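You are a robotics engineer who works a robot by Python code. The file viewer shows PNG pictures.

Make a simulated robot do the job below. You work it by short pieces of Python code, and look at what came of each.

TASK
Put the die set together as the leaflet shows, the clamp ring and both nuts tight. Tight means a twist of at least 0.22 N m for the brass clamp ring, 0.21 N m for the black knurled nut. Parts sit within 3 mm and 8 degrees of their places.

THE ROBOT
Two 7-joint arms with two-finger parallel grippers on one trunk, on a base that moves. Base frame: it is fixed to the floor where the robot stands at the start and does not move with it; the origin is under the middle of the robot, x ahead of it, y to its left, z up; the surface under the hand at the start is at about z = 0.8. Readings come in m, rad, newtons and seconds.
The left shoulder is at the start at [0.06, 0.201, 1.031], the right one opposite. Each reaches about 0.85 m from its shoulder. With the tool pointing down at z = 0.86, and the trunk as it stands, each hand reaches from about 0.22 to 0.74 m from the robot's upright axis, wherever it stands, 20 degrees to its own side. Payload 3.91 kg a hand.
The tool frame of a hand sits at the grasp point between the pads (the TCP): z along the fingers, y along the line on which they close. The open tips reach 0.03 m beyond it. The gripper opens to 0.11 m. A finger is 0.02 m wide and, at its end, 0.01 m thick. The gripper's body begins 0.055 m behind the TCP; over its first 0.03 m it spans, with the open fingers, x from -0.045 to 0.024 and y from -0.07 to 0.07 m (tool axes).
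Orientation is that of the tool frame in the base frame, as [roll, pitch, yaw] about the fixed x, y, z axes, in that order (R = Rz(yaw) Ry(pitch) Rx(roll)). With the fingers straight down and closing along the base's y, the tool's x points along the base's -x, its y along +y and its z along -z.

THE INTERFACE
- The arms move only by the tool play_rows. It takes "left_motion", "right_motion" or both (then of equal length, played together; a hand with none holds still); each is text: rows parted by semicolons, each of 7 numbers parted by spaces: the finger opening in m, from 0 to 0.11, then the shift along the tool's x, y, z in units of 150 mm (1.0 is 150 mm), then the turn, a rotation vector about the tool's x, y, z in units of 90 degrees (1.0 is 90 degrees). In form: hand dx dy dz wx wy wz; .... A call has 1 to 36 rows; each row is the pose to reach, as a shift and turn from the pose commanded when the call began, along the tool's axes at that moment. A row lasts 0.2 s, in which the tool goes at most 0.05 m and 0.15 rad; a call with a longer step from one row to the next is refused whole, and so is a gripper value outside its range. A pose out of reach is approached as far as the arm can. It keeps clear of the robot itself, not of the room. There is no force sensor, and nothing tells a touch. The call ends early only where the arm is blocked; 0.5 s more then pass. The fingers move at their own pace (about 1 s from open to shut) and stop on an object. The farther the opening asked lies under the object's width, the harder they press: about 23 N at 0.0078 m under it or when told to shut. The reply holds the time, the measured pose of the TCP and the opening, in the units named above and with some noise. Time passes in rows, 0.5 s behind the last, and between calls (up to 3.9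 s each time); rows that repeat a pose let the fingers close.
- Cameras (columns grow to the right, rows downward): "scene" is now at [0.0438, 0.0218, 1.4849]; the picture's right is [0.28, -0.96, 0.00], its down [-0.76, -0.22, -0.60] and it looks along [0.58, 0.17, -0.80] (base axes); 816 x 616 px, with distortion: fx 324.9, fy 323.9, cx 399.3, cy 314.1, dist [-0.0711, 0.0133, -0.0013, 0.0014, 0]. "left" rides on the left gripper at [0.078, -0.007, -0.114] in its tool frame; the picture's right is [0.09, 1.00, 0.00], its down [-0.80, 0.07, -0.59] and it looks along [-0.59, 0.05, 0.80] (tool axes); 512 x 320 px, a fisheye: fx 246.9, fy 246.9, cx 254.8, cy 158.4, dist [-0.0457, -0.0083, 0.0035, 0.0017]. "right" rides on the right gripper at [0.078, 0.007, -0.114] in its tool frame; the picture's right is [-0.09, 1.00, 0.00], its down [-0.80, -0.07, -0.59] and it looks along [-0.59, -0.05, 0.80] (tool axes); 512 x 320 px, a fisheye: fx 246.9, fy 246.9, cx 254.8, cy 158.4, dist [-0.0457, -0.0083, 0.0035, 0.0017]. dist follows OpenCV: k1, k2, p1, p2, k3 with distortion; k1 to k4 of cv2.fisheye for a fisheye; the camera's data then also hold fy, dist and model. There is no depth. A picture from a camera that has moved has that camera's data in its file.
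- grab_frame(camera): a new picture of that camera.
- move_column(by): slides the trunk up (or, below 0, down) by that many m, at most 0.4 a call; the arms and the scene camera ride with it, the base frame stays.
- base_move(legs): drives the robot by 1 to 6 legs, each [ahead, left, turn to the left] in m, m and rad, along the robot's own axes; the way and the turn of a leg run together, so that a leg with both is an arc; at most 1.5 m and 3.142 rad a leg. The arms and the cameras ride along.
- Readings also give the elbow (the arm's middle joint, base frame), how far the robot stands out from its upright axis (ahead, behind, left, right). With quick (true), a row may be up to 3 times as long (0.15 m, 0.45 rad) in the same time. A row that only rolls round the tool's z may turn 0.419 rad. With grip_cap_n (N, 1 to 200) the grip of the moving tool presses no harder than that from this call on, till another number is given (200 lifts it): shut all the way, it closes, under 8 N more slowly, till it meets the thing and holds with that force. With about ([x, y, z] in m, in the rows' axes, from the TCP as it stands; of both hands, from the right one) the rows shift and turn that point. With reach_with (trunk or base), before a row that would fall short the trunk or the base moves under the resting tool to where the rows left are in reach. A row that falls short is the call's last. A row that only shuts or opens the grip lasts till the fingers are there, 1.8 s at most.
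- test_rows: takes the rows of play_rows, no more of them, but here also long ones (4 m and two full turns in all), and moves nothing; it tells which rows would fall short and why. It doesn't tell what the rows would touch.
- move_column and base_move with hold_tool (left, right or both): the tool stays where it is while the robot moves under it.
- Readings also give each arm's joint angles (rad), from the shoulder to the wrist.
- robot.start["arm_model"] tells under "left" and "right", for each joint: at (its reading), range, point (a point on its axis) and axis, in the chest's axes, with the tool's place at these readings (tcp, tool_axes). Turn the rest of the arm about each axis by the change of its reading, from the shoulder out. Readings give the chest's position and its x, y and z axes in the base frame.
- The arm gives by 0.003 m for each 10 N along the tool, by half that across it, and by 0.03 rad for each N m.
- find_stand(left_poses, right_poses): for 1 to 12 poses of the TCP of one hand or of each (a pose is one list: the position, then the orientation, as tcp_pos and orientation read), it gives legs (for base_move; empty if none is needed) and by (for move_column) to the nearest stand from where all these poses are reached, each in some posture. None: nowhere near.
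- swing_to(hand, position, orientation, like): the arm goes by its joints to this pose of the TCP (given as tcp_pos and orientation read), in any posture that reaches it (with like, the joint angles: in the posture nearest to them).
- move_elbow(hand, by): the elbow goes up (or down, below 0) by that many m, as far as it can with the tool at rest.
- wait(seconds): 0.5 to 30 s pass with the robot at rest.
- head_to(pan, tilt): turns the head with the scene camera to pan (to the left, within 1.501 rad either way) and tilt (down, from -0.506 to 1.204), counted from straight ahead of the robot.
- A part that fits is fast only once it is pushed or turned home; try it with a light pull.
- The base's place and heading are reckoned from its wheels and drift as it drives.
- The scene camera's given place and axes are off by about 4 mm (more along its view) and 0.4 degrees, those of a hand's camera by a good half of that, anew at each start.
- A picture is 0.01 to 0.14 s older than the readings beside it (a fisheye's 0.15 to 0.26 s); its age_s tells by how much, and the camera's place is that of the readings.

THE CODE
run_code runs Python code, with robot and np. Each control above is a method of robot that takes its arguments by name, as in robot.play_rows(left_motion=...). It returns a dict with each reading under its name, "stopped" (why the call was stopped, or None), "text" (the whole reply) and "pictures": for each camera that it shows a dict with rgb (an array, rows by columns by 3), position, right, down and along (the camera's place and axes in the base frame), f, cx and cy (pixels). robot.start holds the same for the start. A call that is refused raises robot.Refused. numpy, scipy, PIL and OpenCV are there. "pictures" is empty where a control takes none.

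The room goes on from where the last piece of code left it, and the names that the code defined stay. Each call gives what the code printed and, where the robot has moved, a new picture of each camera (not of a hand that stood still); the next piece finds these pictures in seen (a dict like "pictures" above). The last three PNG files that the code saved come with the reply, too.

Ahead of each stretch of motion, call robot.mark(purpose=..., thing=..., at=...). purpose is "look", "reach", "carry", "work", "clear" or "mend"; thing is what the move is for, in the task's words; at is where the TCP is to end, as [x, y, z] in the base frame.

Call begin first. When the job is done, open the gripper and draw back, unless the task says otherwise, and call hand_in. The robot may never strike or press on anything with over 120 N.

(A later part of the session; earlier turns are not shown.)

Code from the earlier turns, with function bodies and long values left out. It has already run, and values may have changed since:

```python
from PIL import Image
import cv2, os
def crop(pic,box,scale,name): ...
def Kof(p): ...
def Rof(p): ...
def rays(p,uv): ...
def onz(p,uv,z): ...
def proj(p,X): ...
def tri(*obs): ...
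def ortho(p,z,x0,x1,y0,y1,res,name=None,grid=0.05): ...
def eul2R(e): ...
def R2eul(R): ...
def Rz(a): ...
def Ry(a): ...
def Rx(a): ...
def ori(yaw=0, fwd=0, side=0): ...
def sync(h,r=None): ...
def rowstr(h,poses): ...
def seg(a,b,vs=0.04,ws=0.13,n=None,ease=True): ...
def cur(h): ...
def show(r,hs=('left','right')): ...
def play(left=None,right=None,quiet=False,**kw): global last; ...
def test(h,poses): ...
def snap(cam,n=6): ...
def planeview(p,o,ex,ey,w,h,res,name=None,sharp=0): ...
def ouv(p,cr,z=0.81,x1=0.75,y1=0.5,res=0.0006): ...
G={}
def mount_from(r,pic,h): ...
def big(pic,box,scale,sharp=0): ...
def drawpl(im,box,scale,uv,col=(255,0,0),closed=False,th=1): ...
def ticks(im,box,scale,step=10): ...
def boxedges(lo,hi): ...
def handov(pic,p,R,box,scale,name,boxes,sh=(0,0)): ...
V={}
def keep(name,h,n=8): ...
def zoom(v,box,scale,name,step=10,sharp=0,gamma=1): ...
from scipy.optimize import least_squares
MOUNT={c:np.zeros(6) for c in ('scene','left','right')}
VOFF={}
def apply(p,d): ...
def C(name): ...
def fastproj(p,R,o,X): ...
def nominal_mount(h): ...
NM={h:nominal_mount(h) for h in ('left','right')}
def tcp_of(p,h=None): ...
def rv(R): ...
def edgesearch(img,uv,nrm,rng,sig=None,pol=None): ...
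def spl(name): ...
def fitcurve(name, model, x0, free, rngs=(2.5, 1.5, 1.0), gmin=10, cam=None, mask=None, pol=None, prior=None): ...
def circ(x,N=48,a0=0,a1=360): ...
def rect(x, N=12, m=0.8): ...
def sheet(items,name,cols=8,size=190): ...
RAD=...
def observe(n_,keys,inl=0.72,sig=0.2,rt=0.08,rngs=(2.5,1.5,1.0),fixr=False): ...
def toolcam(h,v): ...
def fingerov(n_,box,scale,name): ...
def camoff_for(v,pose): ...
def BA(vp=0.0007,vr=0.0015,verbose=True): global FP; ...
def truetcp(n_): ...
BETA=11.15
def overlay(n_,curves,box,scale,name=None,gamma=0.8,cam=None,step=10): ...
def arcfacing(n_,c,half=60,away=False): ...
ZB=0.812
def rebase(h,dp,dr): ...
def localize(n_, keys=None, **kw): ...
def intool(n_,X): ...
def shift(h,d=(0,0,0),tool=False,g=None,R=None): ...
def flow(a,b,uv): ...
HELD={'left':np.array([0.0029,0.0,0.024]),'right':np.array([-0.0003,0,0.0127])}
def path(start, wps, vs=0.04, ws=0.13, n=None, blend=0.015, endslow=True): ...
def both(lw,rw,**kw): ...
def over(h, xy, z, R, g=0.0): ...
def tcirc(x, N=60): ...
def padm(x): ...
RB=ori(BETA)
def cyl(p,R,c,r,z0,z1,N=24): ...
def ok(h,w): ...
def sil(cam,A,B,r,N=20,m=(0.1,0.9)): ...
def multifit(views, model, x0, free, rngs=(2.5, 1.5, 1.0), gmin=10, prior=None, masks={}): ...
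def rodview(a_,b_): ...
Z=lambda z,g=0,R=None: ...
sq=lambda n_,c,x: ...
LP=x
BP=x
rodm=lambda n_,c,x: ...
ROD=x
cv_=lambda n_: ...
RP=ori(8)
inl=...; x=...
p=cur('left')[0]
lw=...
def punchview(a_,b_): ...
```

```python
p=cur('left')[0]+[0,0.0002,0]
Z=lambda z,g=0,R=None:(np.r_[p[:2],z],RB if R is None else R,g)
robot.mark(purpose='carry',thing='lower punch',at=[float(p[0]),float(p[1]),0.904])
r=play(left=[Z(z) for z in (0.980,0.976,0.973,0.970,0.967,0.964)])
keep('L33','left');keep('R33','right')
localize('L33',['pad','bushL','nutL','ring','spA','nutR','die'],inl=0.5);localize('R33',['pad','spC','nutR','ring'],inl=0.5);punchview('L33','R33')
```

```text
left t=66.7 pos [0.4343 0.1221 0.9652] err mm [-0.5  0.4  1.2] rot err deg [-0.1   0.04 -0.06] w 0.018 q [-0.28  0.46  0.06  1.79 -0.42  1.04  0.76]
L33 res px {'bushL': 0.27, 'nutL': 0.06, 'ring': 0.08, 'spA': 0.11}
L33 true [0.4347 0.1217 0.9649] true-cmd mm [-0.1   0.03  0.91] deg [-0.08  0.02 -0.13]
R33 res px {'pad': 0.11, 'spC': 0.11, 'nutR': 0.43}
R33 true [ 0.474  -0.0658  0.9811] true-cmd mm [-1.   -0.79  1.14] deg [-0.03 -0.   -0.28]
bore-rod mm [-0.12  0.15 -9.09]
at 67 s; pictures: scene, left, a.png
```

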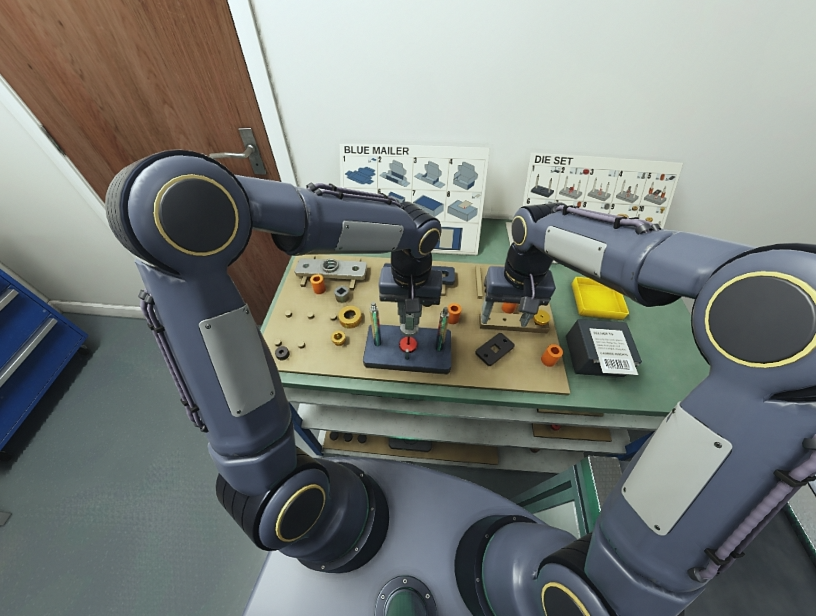

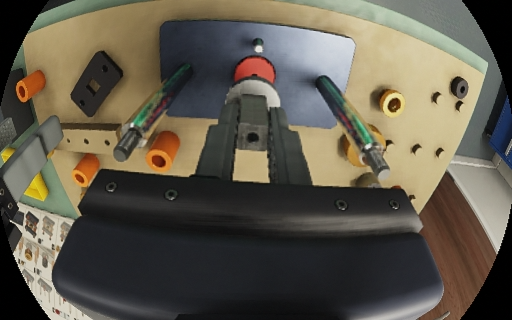

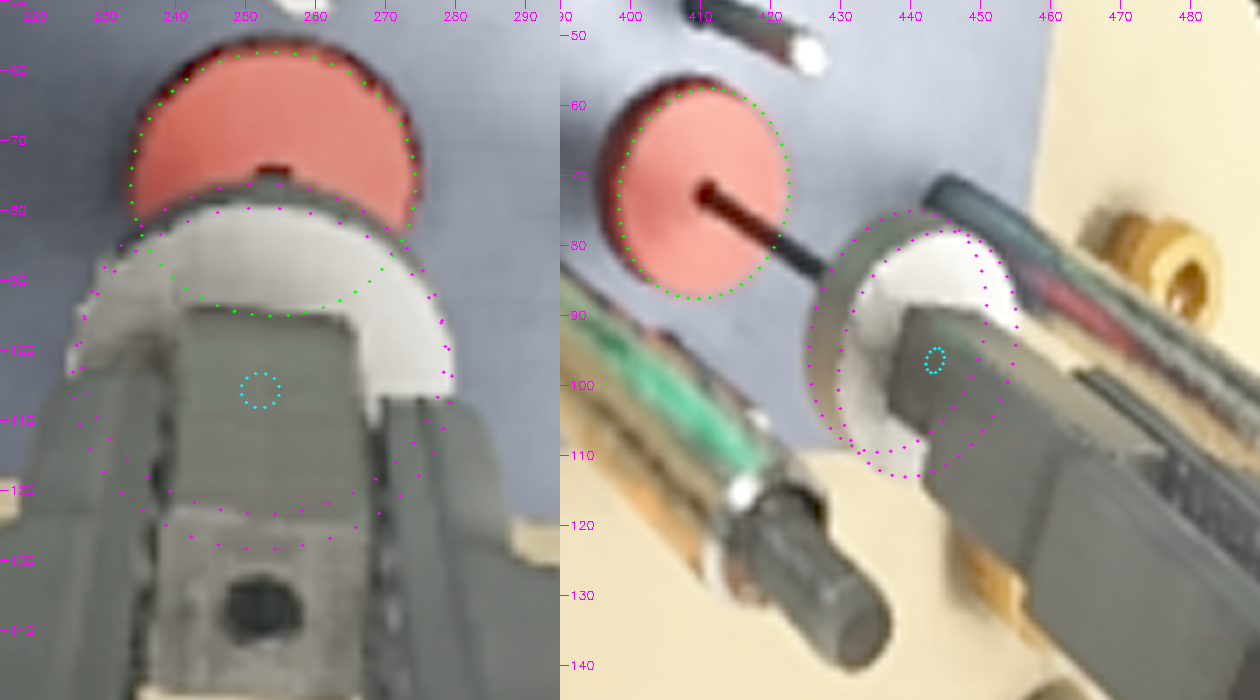

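```python
q=p+[-0.0003,0.0005,0]
r=play(left=path(cur('left'),[(np.r_[q[:2],0.9025],RB,0)],vs=0.016))
keep('L34','left');keep('R34','right')
localize('L34',['bushL','nutL','ring','spA','die','spC'],inl=0.5);localize('R34',['spC','nutR','ring'],inl=0.5);punchview('L34','R34')
```

```text
left t=68.1 pos [0.4348 0.1222 0.9073] err mm [ 0.3 -0.   4.8] rot err deg [-0.12  0.15 -0.12] w 0.018 q [-0.25  0.57  0.02  1.86 -0.46  0.87  0.79]
L34 res px {'bushL': 0.32, 'nutL': 0.17}
L34 true [0.4351 0.1218 0.9061] true-cmd mm [ 0.68 -0.41  3.64] deg [-0.1   0.14 -0.08]
R34 res px {'spC': 0.03, 'nutR': 0.7}
R34 true [ 0.4738 -0.0657  0.9812] true-cmd mm [-1.22 -0.74  1.24] deg [-0.04 -0.03 -0.25]
bore-rod mm [  0.23   0.19 -67.86]
at 68 s; pictures: scene, left, a.png
```

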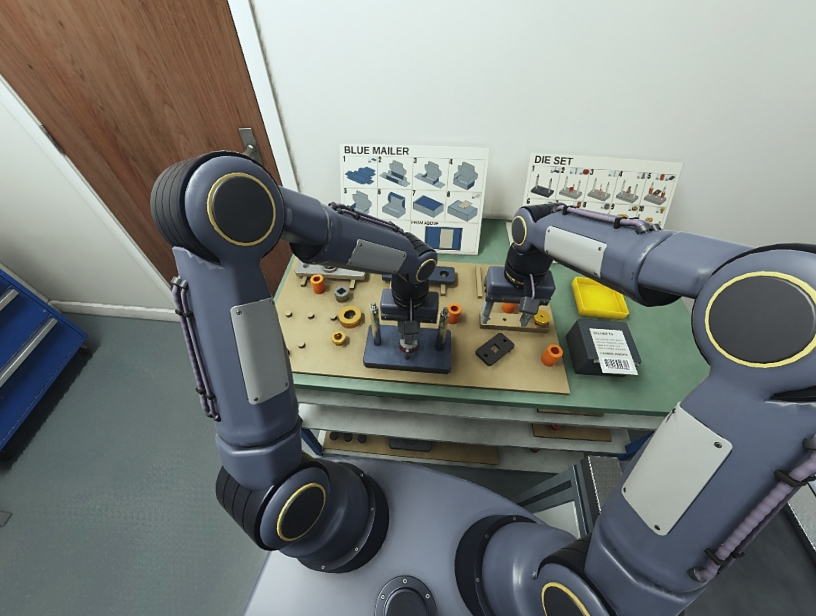

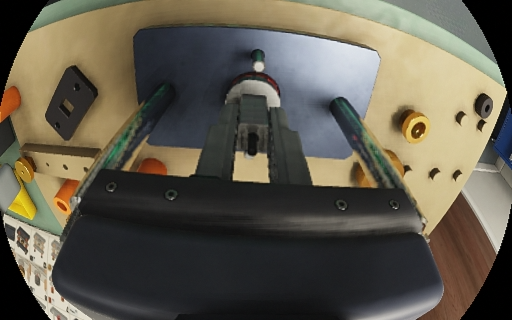

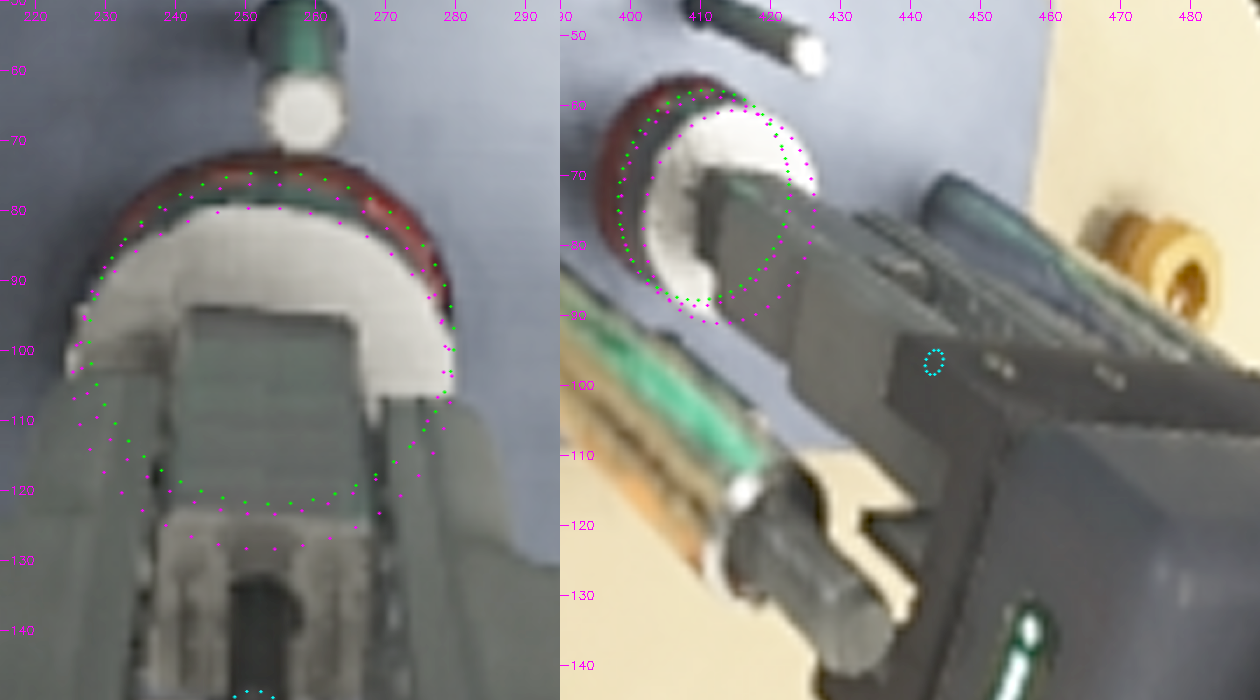

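```python
def gp(X,R,g,zt=0.02,xt=0.0):  # pose whose tool point (xt,0,zt) lies at X
    return (np.array(X)-R@np.array([xt,0,zt]),R,g)
p=cur('left')[0]
RT=ori(-10,45); gD=np.r_[G['spD'][:2],0.840]
lw=[(np.r_[p[:2],0.985],RB,0.034),(np.array([0.495,0.15,0.995]),ori(8,5),0.04),(np.array([0.505,0.30,0.97]),ori(0,25),0.055),gp(gD+[-0.028,0.005,0.05],RT,0.06),gp(gD,RT,0.06)]
test('left',lw)
RT2=ori(-50,45)
test('left',lw+[gp(gD+[0,0,0.1],RT,0),gp(np.r_[G['postL'][:2],1.025],RT2,0),gp(np.r_[G['postL'][:2],0.864],RT2,0)])
RQ=ori(np.degrees(BP[5]))
rw=[(np.r_[BP[:2],0.93],ori(-30),0.068),(np.r_[BP[:2],0.885],RQ,0.068)]
test('right',rw+[(np.r_[BP[:2],0.843],RQ,0.068)]);
```

```text
every row is in reach
every row is in reach
every row is in reach
at 68 s; pictures: scene
```

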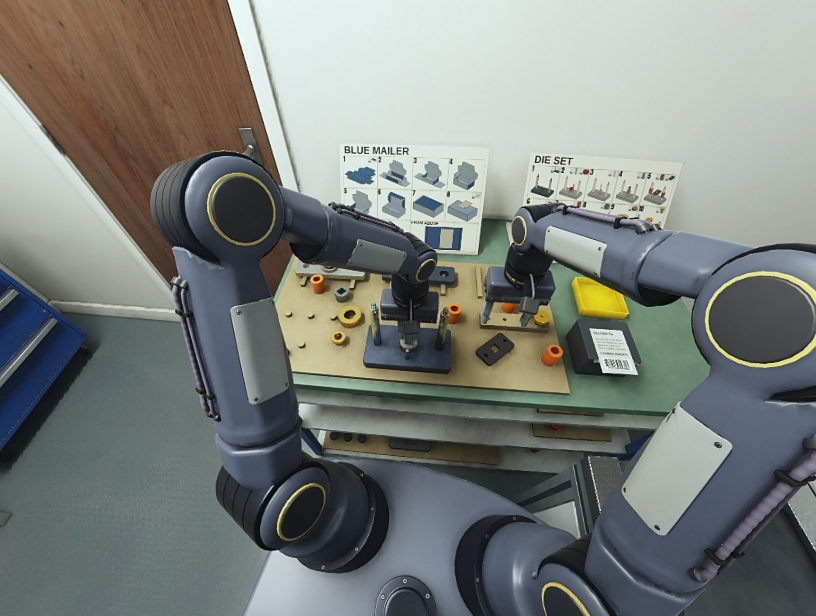

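```python
def boxpts(lo,hi,s=0.005):
    ax=[np.linspace(lo[i],hi[i],max(2,int(np.ceil((hi[i]-lo[i])/s))+1)) for i in range(3)]
    Q=np.stack(np.meshgrid(*ax,indexing='ij'),-1).reshape(-1,3)
    return Q[(np.isclose(Q,lo)|np.isclose(Q,hi)).any(1)]
def handpts(h,w):
    w=w/2+0.001;out={}
    f=np.r_[boxpts((-0.01,w,0.004),(0.01,w+0.0105,0.03),0.004),boxpts((-0.011,w,-0.045),(0.011,w+0.016,0.006)),boxpts((-0.014,w-0.003,-0.065),(0.014,w+0.016,-0.045))]
    out['finger']=np.r_[f,f*[1,-1,1]]
    out['body']=np.r_[boxpts((-0.024,-0.057,-0.072),(0.024,0.057,-0.055)),boxpts((-0.024,-0.053,-0.10),(0.024,0.053,-0.072)),boxpts((-0.045,-0.018,-0.10),(-0.024,0.018,-0.055))]
    out['wrist']=np.concatenate([circ([0,0,z,0.042],24)[0] for z in np.arange(-0.1,-0.25,-0.015)])
    t,Rm=NM[h];out['cam']=np.r_[boxpts((-0.014,-0.014,-0.028),(0.014,0.014,0.002))@Rm.T+t,boxpts((0.03,-0.006,-0.14),(0.08,0.006,-0.125))]
    return out
ENV={}
def addcyl(k,c,r,z0,z1): ENV[k]=('c',np.array(c[:2]),r,z0,z1)
def addbox(k,c,hx,hy,yaw,z0,z1): ENV[k]=('b',np.array(c[:2]),(hx,hy,yaw),z0,z1)
def sdist(e,X):
    d=X[:,:2]-e[1]
    if e[0]=='c': a=np.linalg.norm(d,axis=1)-e[2]
    else:
        q=np.abs(d@Rz(e[2][2])[:2,:2])-e[2][:2];a=np.linalg.norm(np.maximum(q,0),axis=1)+np.minimum(q.max(1),0)
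    b=np.maximum(e[3]-X[:,2],X[:,2]-e[4]);return np.hypot(np.maximum(a,0),np.maximum(b,0))+np.minimum(np.maximum(a,b),0)
def clear(h,rows,skip=(),w=None,load=None,lim=0.012,start=None):
    rows=[start or cur(h)]+list(rows);best={}
    for a,b in zip(rows[:-1],rows[1:]):
        for p,R,g in seg(a,b,vs=0.006,ws=0.04,ease=False):
            hp=handpts(h,max(g,w or 0))
            if load is not None: hp['load']=load
            for n_,Q in hp.items():
                X=Q@R.T+p
                for k,e in ENV.items():
                    if k in skip or (k,n_) in skip or np.linalg.norm(e[1]-p[:2])>0.55: continue
                    d=sdist(e,X).min()
                    if d<best.get((k,n_),(lim,))[0]: best[k,n_]=(d,np.round(p,3))
    print(h,'clearances:',{k:(round(v[0]*1e3,1),v[1].tolist()) for k,v in best.items()}); return min([v[0] for v in best.values()]+[1])
CEN=np.array([0.4339,0.1226])
addbox('board',(0.55,0.14),0.3,0.6,BETA,0.7,ZB); addbox('base',CEN,0.055,0.099,BETA,ZB,0.836)
for k in ('postL','postR'): addcyl(k,G[k],0.008,0.836,0.967);addcyl(k+'s',G[k],0.005,0.967,0.983)
for k in ('dowF','dowN'): addcyl(k,G[k],0.004,0.836,0.870)
addcyl('rod',CEN,0.002,0.836,0.914);addbox('lpunch',CEN,0.009,0.009,BETA,0.84,0.898);addcyl('flange',CEN,0.02,0.836,0.852)
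for k in ('spA','spB','spC','spD','die','ring','bushL','nutL','nutR'): addcyl(k,G[k],RAD[k],ZB,G[k][2])
addcyl('upunch',G['upunch'],0.02,ZB,0.8555); addcyl('bushR',(0.712,-0.119),0.0165,ZB,0.836)
addbox('rack',(0.5812,-0.109),0.02,0.085,BETA,ZB,0.83); addbox('bplate',BP,0.045,0.025,np.degrees(BP[5]),ZB,0.82)
ub=Rz(BETA)[:2,0];vb=Rz(BETA)[:2,1]
addbox('silver',G['silR'][:2]+0.072*vb,0.031,0.1,BETA,ZB,0.838);addcyl('boss',G['silR'][:2]+0.072*vb,0.023,0.838,0.85);addbox('top',G['topR'][:2]+0.072*vb,0.031,0.1,BETA,ZB,0.838)
addbox('printer',(0.55,-0.34),0.06,0.075,BETA,0.8,0.91)
lw2=lw[:4]
M=both(lw2,rw)
clear('left',M['left'],skip=('lpunch',),start=shift('left',g=0.034));clear('right',M['right'])
clear('left',[lw[4]],start=lw[3])
```

```text
left clearances: {('postL', 'body'): (np.float64(7.9), [0.434, 0.122, 0.907]), ('postLs', 'body'): (np.float64(10.9), [0.434, 0.122, 0.907]), ('postR', 'body'): (np.float64(6.7), [0.434, 0.122, 0.907]), ('postRs', 'body'): (np.float64(9.7), [0.434, 0.122, 0.917]), ('rod', 'finger'): (np.float64(2.7), [0.434, 0.122, 0.921])}
right clearances: {}
left clearances: {('silver', 'finger'): (np.float64(6.3), [0.541, 0.414, 0.854])}
at 68 s; pictures: none, as the robot has not moved
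```

```python
robot.mark(purpose='clear',thing='lower punch',at=[float(p[0]),float(p[1]),0.985])
r=play(left=[shift('left',(0,0,0.002)),shift('left',(0,0,0.002),g=0.034)],quiet=True)
robot.mark(purpose='reach',thing='orange spacer and black plate',at=list(map(float,lw[4][0])))
r=play(**both(lw2,rw))
keep('L35','left');keep('R35','right')
localize('L35',['spD','die','silR'],inl=0.5);localize('R35',['spC','upunch','spB'],inl=0.5)
x,inl=multifit(['R35'],lambda n_,c,x:rect(x,14,0.75),BP,[0,1,5]);print('plate',x,np.degrees(x[5]),inl)
```

```text
left t=71.9 pos [0.5136 0.4186 0.9048] err mm [ 0.6 -0.1  0.7] rot err deg [-0.17  0.11 -0.07] w 0.0598 q [ 1.17  0.54  0.73  1.84 -0.12  0.15 -0.86]
right t=71.9 pos [ 0.494  -0.0769  0.8856] err mm [0.1 0.6 0.6] rot err deg [-0.04  0.1   0.2 ] w 0.0686 q [-0.59  0.82 -0.42  1.6  -0.04  0.87  0.94]
L35 res px {'spD': 0.33, 'die': 0.69}
L35 true [0.5138 0.4186 0.9044] true-cmd mm [ 0.74 -0.14  0.26] deg [-0.19  0.1  -0.07]
no features
R35 true [ 0.4938 -0.0769  0.8854] true-cmd mm [-0.07  0.6   0.38] deg [-0.01  0.16  0.19]
plate [ 0.4934 -0.0761  0.8198  0.0454  0.0253 -0.6333] -36.28399031706723 {'R35': 0.64}
at 72 s; pictures: scene, right, left
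```

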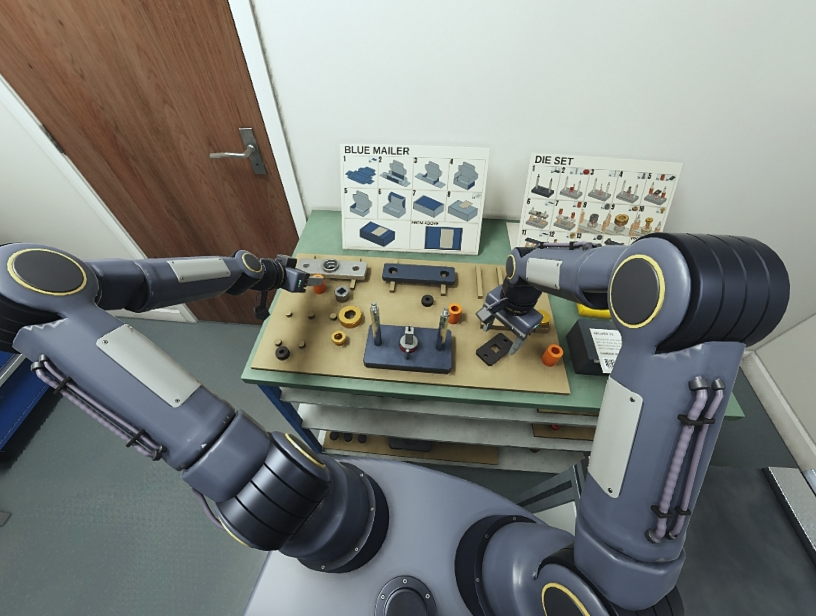

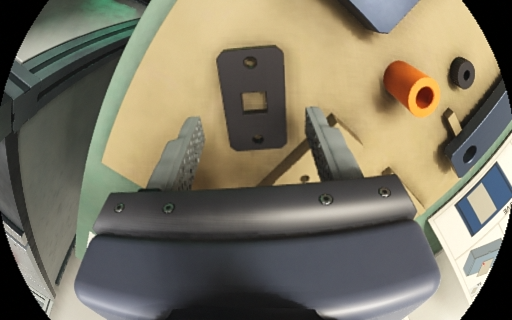

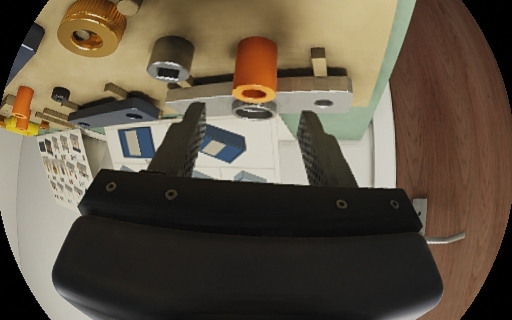

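```python
localize('R35',['spA','nutR','topR'],inl=0.5)
def platem(x,holes=True,outline=True,hx=0.045,hy=0.025):  # x,y,z,yaw
    u=np.array([np.cos(x[3]),np.sin(x[3])]);L=[]
    if outline: L.append(rect([x[0],x[1],x[2],hx,hy,x[3]],14,0.75))
    if holes: L+=[rect([x[0],x[1],x[2],0.0099,0.0099,x[3]],8,0.7)]+[circ([*(x[:2]+s*0.034*u),x[2],0.0049],20) for s in (1,-1)]
    return np.concatenate([a for a,b in L]),np.concatenate([b for a,b in L])
x,inl=multifit(['R35'],lambda n_,c,x:platem(x),[*BP[:3],BP[5]],[0,1,3]);print(x,np.degrees(x[3]),inl);PL=x
x,inl=multifit(['R35','R24','R9','R29'],lambda n_,c,x:platem(x),[*BP[:3],BP[5]],[0,1,2,3]);print(x,np.degrees(x[3]),inl)
fr=fitcurve('L35',circ,[*G['spD'],0.017],[0,1]);print(fr['x'],fr['inl'],G['spD'])
RQ=ori(np.degrees(PL[3]))
gR=(np.r_[PL[:2],0.8432],RQ,0.064); gL=gp(gD,RT,0.054)
M=both([gL],[gR],vs=0.025);clear('right',M['right'],skip=('bplate',),lim=0.008)
if np.linalg.norm(fr['x'][:2]-G['spD'][:2])<0.003:
    r=play(**M)
    keep('L36','left');keep('R36','right')
    localize('L36',['silR'],inl=0.5);localize('R36',['spA','nutR','topR'],inl=0.5)
    x,inl=multifit(['R36'],lambda n_,c,x:platem(x),PL,[0,1,3]);print(x,np.degrees(x[3]),inl,intool('R36',x[:3]))
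    a=overlay('R36',[platem(x)[0]],(195,50,315,180),6);b=overlay('L36',[circ([*G['spD'],0.017])[0],circ([*G['spD'][:2],ZB,0.017])[0]],(195,50,315,180),6);Image.fromarray(np.hstack([a,b])).save('a.png')
```

```text
R35 res px {'spA': 0.16, 'nutR': 0.19, 'topR': 0.58}
R35 true [ 0.4941 -0.0776  0.8848] true-cmd mm [ 0.27 -0.12 -0.16] deg [-0.06  0.2   0.17]
[ 0.4944 -0.0773  0.8198 -0.6344] -36.34561732800338 {'R35': 0.57}
[ 0.4937 -0.077   0.8211 -0.6353] -36.398410232059696 {'R35': 0.41, 'R24': 0.66, 'R9': 0.66, 'R29': 0.55}
[0.5547 0.4116 0.8561 0.017 ] 0.5833333333333334 [0.5549 0.4113 0.8561]
right clearances: {('board', 'finger'): (np.float64(1.2), [0.494, -0.077, 0.843])}
left t=73.6 pos [0.5412 0.4138 0.8555] err mm [0.2 0.1 1.4] rot err deg [-0.21  0.12  0.06] w 0.0547 q [ 1.04  0.69  0.6   1.77 -0.16  0.06 -0.86]
right t=73.6 pos [ 0.4942 -0.0764  0.8438] err mm [-0.2  0.9  0.6] rot err deg [-0.15 -0.17  0.16] w 0.0645 q [-0.55  0.9  -0.4   1.62 -0.03  0.76  0.94]
no features
L36 true [0.5413 0.4141 0.8551] true-cmd mm [0.33 0.37 0.97] deg [-0.22  0.16  0.04]
R36 res px {'spA': 0.08, 'nutR': 0.17, 'topR': 0.56}
R36 true [ 0.495  -0.0768  0.8427] true-cmd mm [ 0.57  0.5  -0.49] deg [-0.12 -0.15  0.07]
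[ 0.4946 -0.0771  0.8198 -0.6345] -36.35415026344211 {'R36': 0.48} [ 0.0002 -0.0004  0.0229]
at 74 s; pictures: scene, right, left, a.png
```

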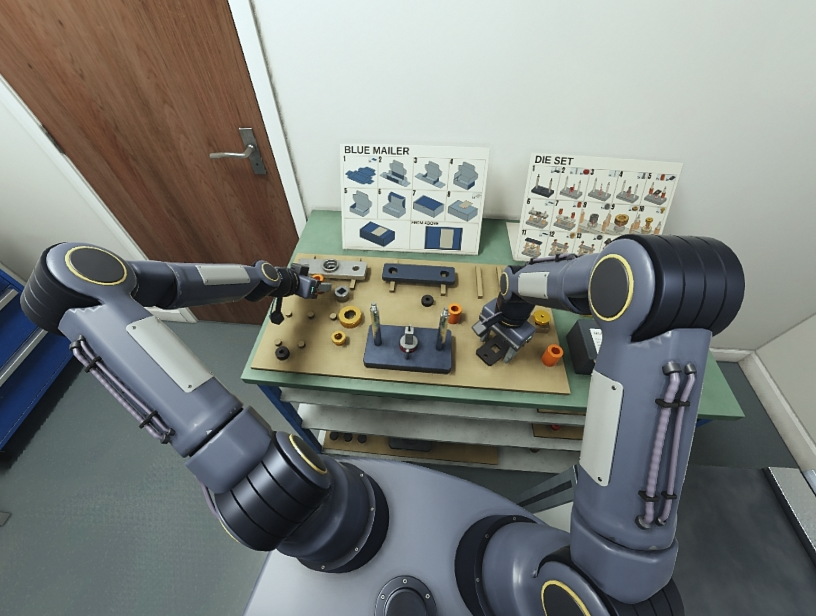

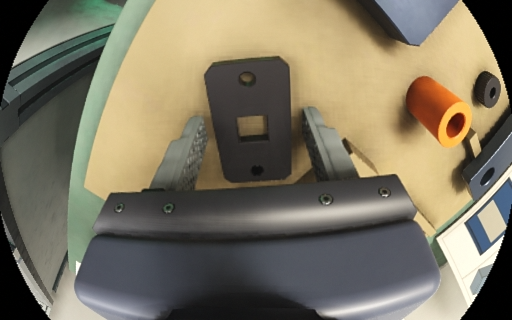

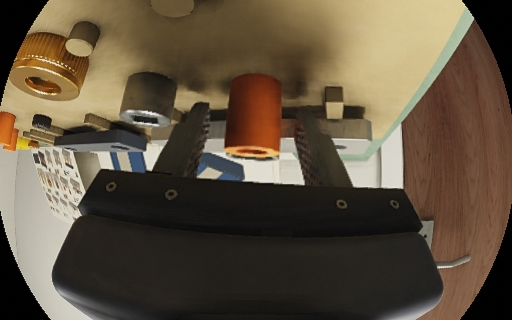

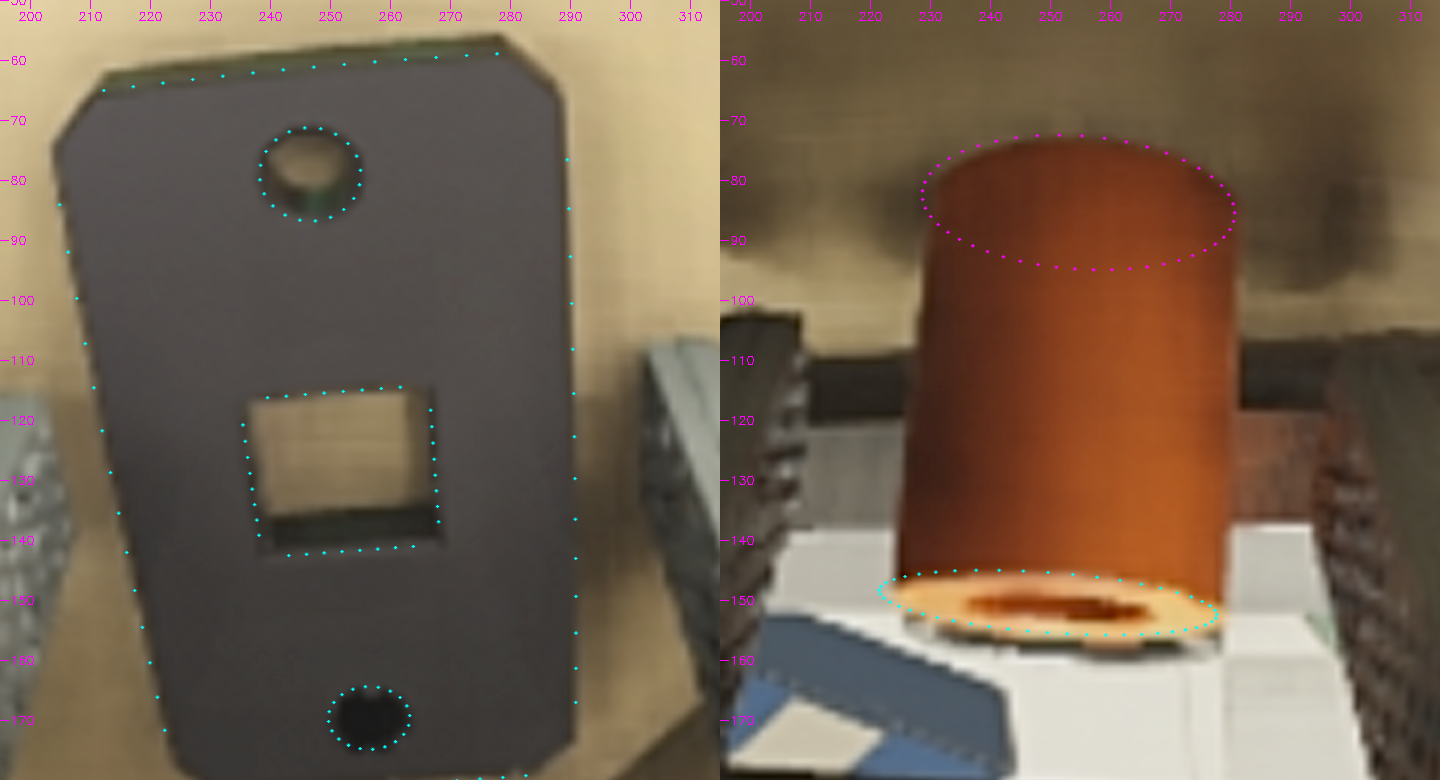

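```python
r=play(left=[shift('left',g=0.0)],right=[shift('right',g=0.0)])
keep('R37','right');keep('L37','left');localize('R37',['spA','nutR'],inl=0.5);localize('L37',[],inl=0.5)
x,inl=multifit(['R37'],lambda n_,c,x:platem(x),[*PL[:2],0.8202,PL[3]],[0,1,3]);hd=intool('R37',x[:3]);print(x,np.degrees(x[3]),inl,hd)
HELD['right']=np.array([hd[0],0,hd[2]])
for k in ('bplate','spD'): ENV.pop(k)
loadP=boxpts((-0.045,-0.025,0.023),(0.045,0.025,0.031))
def cylload(R,c,r,z0,z1): # upright cylinder held with tool orientation R; c = tool point on its axis
    return np.concatenate([circ([0,0,z,r],24)[0] for z in np.linspace(z0,z1,5)])@R+np.array(c)
loadD=cylload(RT,(0,0,0.02),0.017,-0.028,0.016)
p=cur('right')[0]
rw=[(np.r_[p[:2],0.90],RQ,0),(np.array([0.535,0.0,0.96]),ori(-10),0),(np.array([0.528,0.125,0.965]),RB,0),over('right',CEN,0.965,RB),over('right',CEN,0.953,RB)]
lw=[gp(gD+[-0.005,0,0.05],RT,0),gp([0.40,0.30,0.975],ori(-45,45),0)]
ok('right',rw);ok('left',lw);M=both(lw,rw)
c1=clear('right',M['right'],w=0.05,load=loadP,skip=('board',));c2=clear('left',M['left'],w=0.034,load=loadD,skip=('board',))
if min(c1,c2)>0.004:
    robot.mark(purpose='carry',thing='black plate',at=list(map(float,rw[-1][0])))
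    r=play(**M);keep('R38','right');keep('L38','left')
```

```text
left t=74.9 pos [0.5411 0.4139 0.8554] err mm [0.1 0.2 1.3] rot err deg [-0.14  0.28 -0.13] w 0.0337 q [ 1.04  0.69  0.6   1.77 -0.16  0.06 -0.86]
right t=74.9 pos [ 0.4943 -0.0764  0.8441] err mm [-0.1  0.9  0.9] rot err deg [-0.14 -0.04  0.04] w 0.0498 q [-0.56  0.9  -0.4   1.61 -0.03  0.76  0.94]
R37 res px {'spA': 0.04, 'nutR': 0.17}
R37 true [ 0.4948 -0.0774  0.8434] true-cmd mm [ 0.38 -0.07  0.16] deg [-0.16 -0.04  0.03]
no features
L37 true [0.5413 0.4142 0.855 ] true-cmd mm [0.28 0.44 0.83] deg [-0.15  0.25 -0.06]
[ 0.4942 -0.0769  0.8202 -0.6413] -36.74335052848737 {'R37': 0.39} [0.0008 0.0001 0.0232]
right clearances: {('rack', 'load'): (np.float64(10.2), [0.494, -0.077, 0.848]), ('rod', 'load'): (np.float64(8.0), [0.435, 0.123, 0.953])}
left clearances: {}
left t=77.9 pos [0.3892 0.3106 0.9896] err mm [-0.8  0.6  0.5] rot err deg [ 0.2   0.24 -0.09] w 0.0337 q [ 1.96  0.39  1.6   2.1   0.06  0.66 -1.37]
right t=77.9 pos [0.4336 0.1247 0.9544] err mm [-1.1  1.9  1.4] rot err deg [ 0.03 -0.05 -0.12] w 0.0498 q [-0.85  0.92 -0.16  1.34 -0.14  1.13  0.62]
at 78 s; pictures: scene, right, left
```

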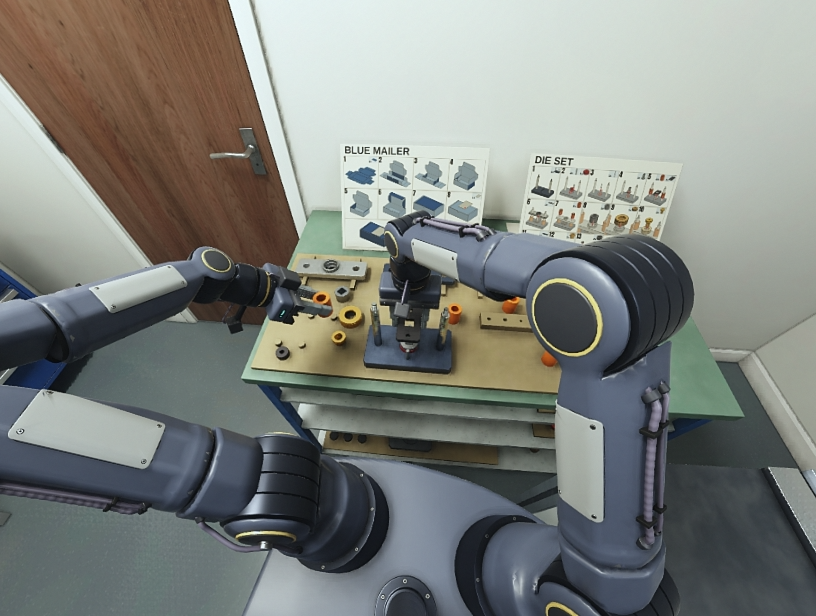

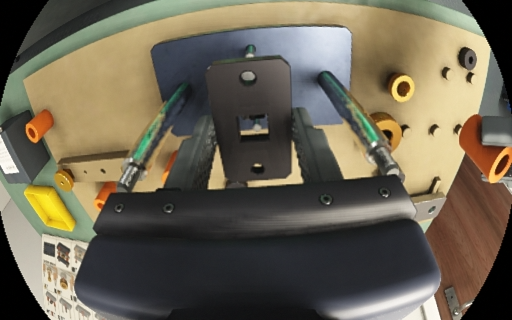

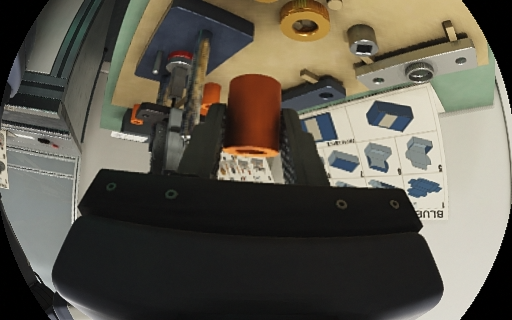

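```python
def basem(): return rect([*CEN,0.836,0.055,0.0992,np.radians(BETA)],40,0.86)
def locedge(n_,curves,rngs=(2.0,1.2,1.0),mask=None,gmin=12,sp=0.0008,sr=0.0013,wpt=1.0):
    v=V[n_]; mu=camoff_for(v,v['tcp'])/2 if 'tcp' in v else np.zeros(6); z=VOFF.get(n_,mu).copy()
    R0_=Rof(v);o0=np.array(v['position']);X=np.concatenate([c[0] for c in curves]);T=np.concatenate([c[1] for c in curves])
    def pr(z,X):
        d=MOUNT[v['cam']]+z;return fastproj(v,R0_@cv2.Rodrigues(d[3:].copy())[0],o0+R0_@d[:3],X)
    for rng in rngs:
        uv=pr(z,X);t=pr(z,X+T*1e-5)-uv;t/=np.linalg.norm(t,axis=1)[:,None]+1e-12;n=np.c_[t[:,1],-t[:,0]]
        s,g=edgesearch(spl(n_),uv,n,rng);k=(g>gmin)&(uv[:,1]<(190 if v['cam']!='scene' else 999))&(np.hypot(uv[:,0]-255,uv[:,1]-158)<(255 if v['cam']!='scene' else 999))
        if mask: k&=mask(uv)
        e=uv+s[:,None]*n
        def f(z):
            r_=((pr(z,X)-e)*n).sum(1)[k]/0.3
            return np.r_[np.sign(r_)*np.sqrt(np.log1p(r_**2))*0.45*wpt,(z-mu)/([sp]*3+[sr]*3)]
        z=least_squares(f,z,x_scale=0.001).x
    VOFF[n_]=z;res=((pr(z,X)-e)*n).sum(1)[k]
    s_='%s edges %d/%d'%(n_,np.sum(np.abs(res)<0.4),len(X))
    if 'cmd' in v:
        p,Rt=truetcp(n_);s_+=' true %s true-cmd mm %s deg %s'%(p,np.round((p-v['cmd'][0])*1e3,2),np.round(rv(Rt@v['cmd'][1].T),2))
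    print(s_)
def cm(*ks): return [circ([*G[k],RAD[k]],32) for k in ks]
G['postLf']=np.r_[CEN+0.072*vb,0.836];G['postRf']=np.r_[CEN-0.072*vb,0.836]
def posts(n_,z0=0.845,z1=0.96,which=('postLf','postRf')): return [sil(C(n_),[*G[k][:2],z0],[*G[k][:2],z1],0.008,14) for k in which]
locedge('R38',[basem()]+cm('bushL','nutL','spC'));locedge('L38',[basem()]+cm('ring','die','silR'))
def plateview(a_,b_,boxb=(135,35,225,135)):
    p,R=truetcp(a_);c=p+R@HELD['right'];yaw=np.arctan2(-R[1,0],-R[0,0])
    cv_=[platem(np.r_[c,yaw])[0],np.r_[circ([*G['dowN'],0.004],16)[0],circ([*G['dowF'],0.004],16)[0]],rect([*PUN,0.898,0.009,0.009,np.radians(BETA)],8,1)[0],basem()[0]]
    a=overlay(a_,cv_,(195,35,315,185),6,gamma=0.6);b=overlay(b_,cv_,boxb,9,gamma=0.6)
    Image.fromarray(np.hstack([a,b])).save('a.png');d=(c+R[:,2]*0.008-np.r_[CEN,0.852]);print('plate-centre mm (board axes)',np.round(d@Rz(BETA)*1e3,2),'yaw',np.degrees(yaw))
PUN=np.array([0.4346,0.1217]);plateview('R38','L38')
```

```text
R38 edges 173/256 true [0.4342 0.1233 0.9535] true-cmd mm [-0.45  0.51  0.49] deg [-0.15 -0.01 -0.2 ]
L38 edges 144/256 true [0.3894 0.3094 0.9907] true-cmd mm [-0.63 -0.58  1.54] deg [ 0.09  0.25 -0.07]
plate-centre mm (board axes) [-0.35  0.51 70.33] yaw 10.954718438634
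at 78 s; pictures: a.png
```

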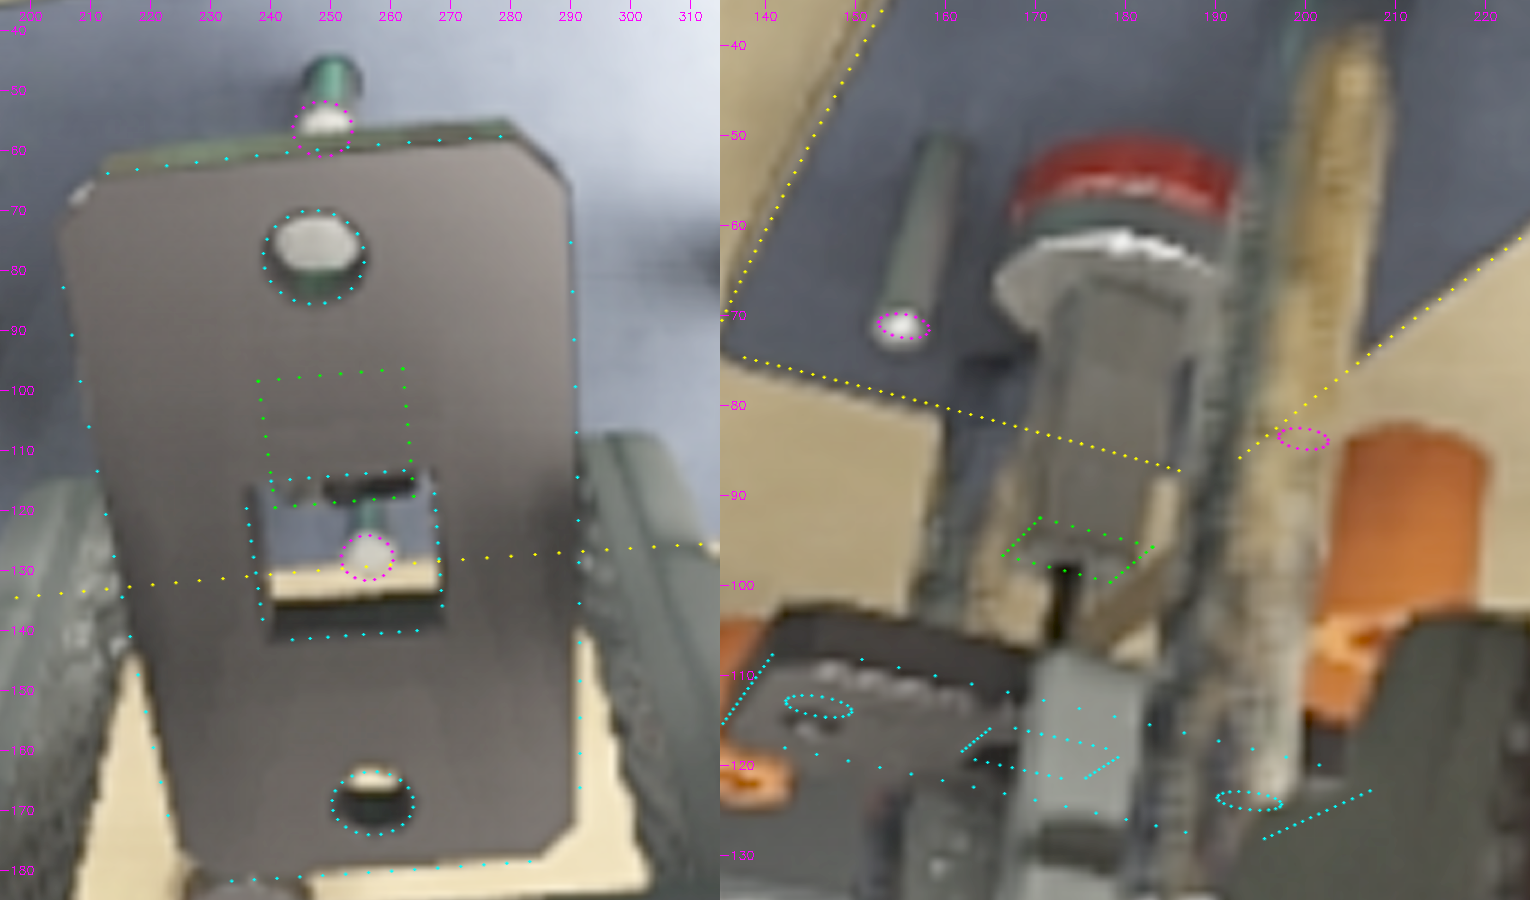

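```python
p=cur('right')[0]+np.r_[0.0005*ub-0.001*vb,0]
RBp=ori(BETA+0.15)
Z=lambda z,g=0,R=None:(np.r_[p[:2],z],RBp if R is None else R,g)
r=play(right=[Z(z) for z in (0.947,0.939,0.934,0.932)])
keep('R39','right');keep('L39','left')
locedge('R39',[basem()]+cm('bushL','nutL','spC'));locedge('L39',[basem()]+cm('ring','die','silR'));plateview('R39','L39')
overlay('R39',[],(225,95,280,150),14,'b.png',gamma=0.6,step=5);
```

```text
right t=79.0 pos [0.4356 0.1222 0.932 ] err mm [0.2 0.3 0. ] rot err deg [-0.08 -0.07 -0.27] w 0.0498 q [-0.83  0.95 -0.16  1.37 -0.15  1.07  0.62]
R39 edges 173/256 true [0.4353 0.122  0.9323] true-cmd mm [-0.12  0.1   0.31] deg [-0.16  0.03 -0.34]
L39 edges 153/256 true [0.3893 0.3096 0.9908] true-cmd mm [-0.7  -0.36  1.67] deg [0.1  0.26 0.01]
plate-centre mm (board axes) [ 0.37 -0.96 49.16] yaw 10.955957973576554
at 79 s; pictures: scene, right, a.png, b.png
```

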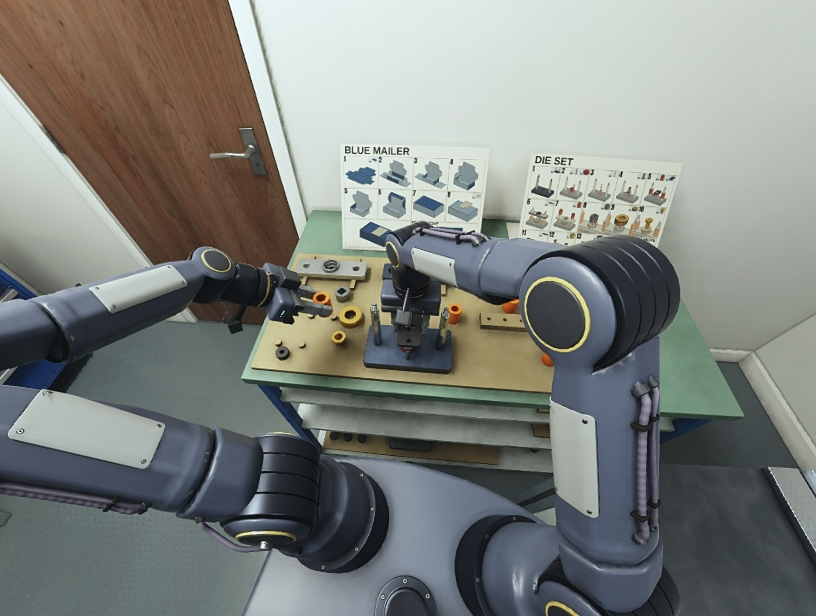

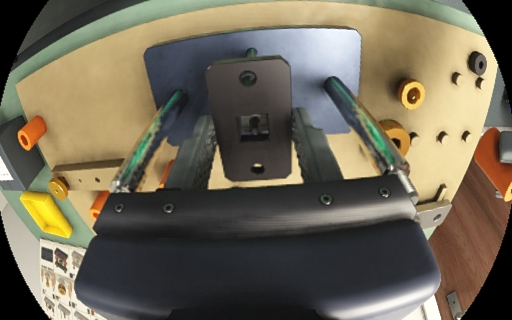

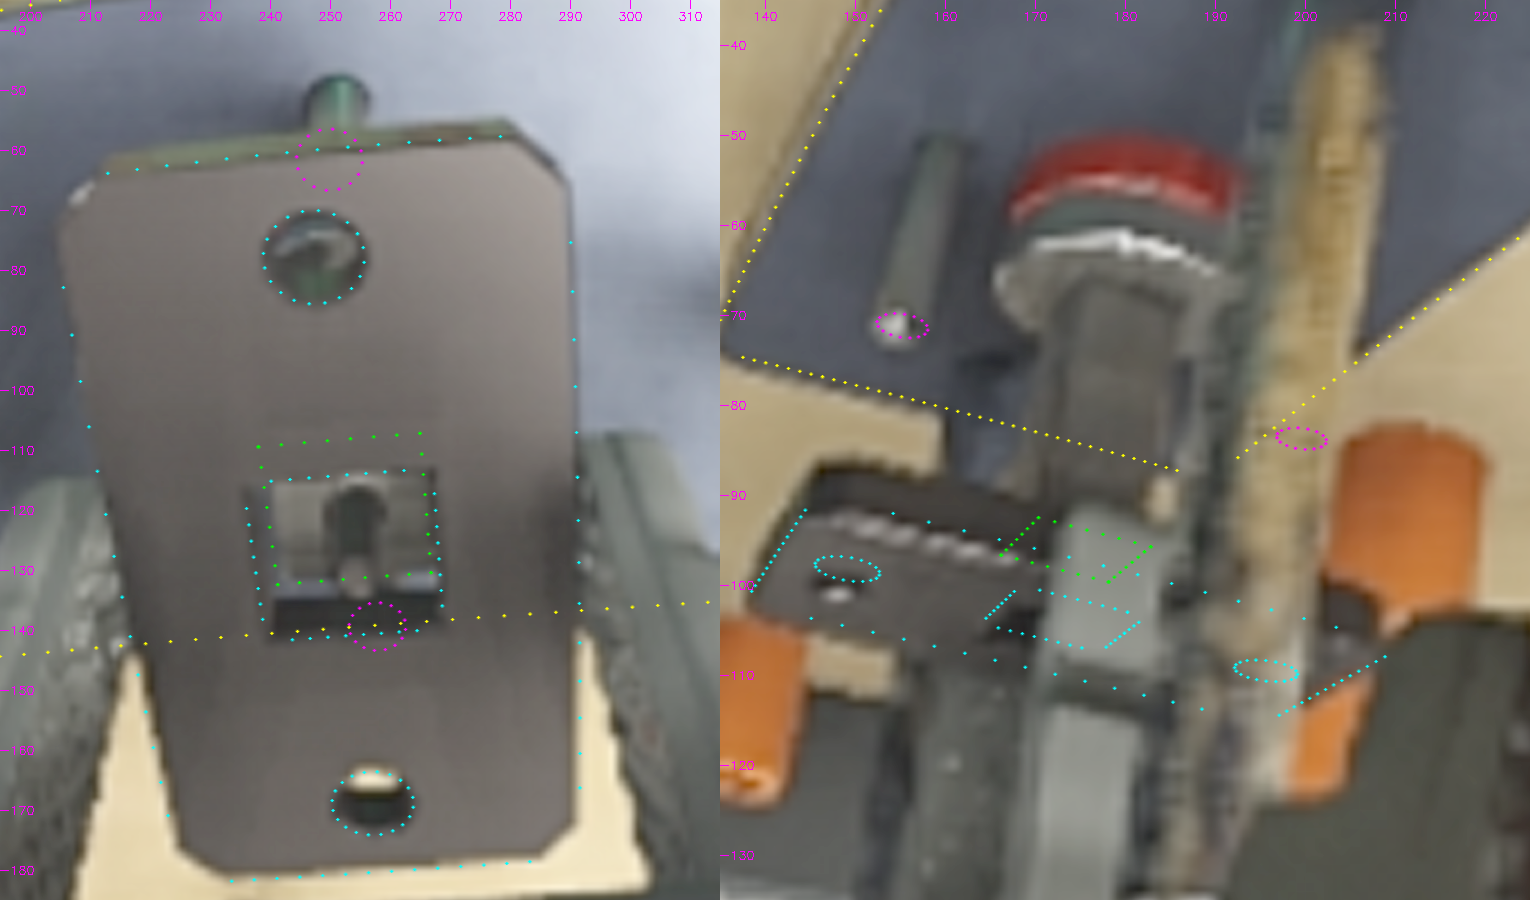

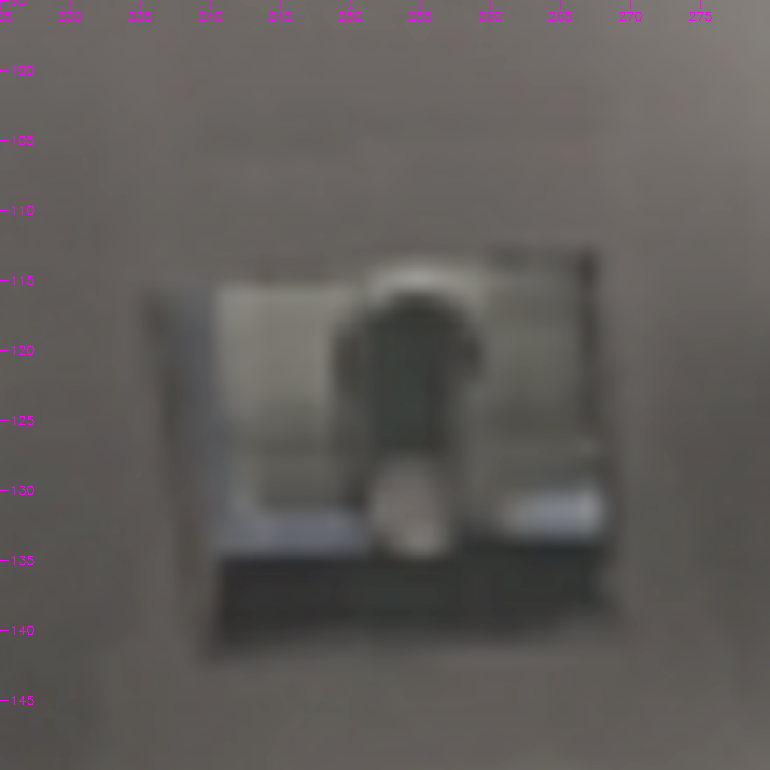

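```python
PUN=CEN+0.0002*ub
p=cur('right')[0]+np.r_[-0.0002*ub+0.0011*vb,0]
r=play(right=[Z(z) for z in (0.9315,0.930,0.927,0.924)])
if r['right_tcp_pos'][2]-0.924<0.002:
    r=play(right=[Z(z) for z in (0.917,0.909,0.905,0.9035)])
keep('R40','right');keep('L40','left')
locedge('R40',[basem()]+cm('bushL','nutL','spC'));locedge('L40',[basem()]+cm('ring','die','silR'));plateview('R40','L40')
```

```text
right t=80.1 pos [0.4355 0.1228 0.9238] err mm [ 0.5 -0.1 -0.2] rot err deg [-0.1   0.04 -0.27] w 0.0498 q [-0.83  0.96 -0.16  1.37 -0.15  1.05  0.62]
right t=81.2 pos [0.4342 0.1229 0.9038] err mm [-0.8 -0.   0.3] rot err deg [ 0.03 -0.05 -0.27] w 0.0498 q [-0.82  0.99 -0.16  1.39 -0.15  1.    0.62]
R40 edges 165/256 true [0.4344 0.123  0.9045] true-cmd mm [-0.55  0.11  1.03] deg [-0.09 -0.06 -0.35]
L40 edges 156/256 true [0.3893 0.3097 0.9908] true-cmd mm [-0.7  -0.35  1.62] deg [0.1  0.26 0.01]
plate-centre mm (board axes) [-0.19  0.26 21.37] yaw 10.952751514824921
at 81 s; pictures: scene, right, a.png
```

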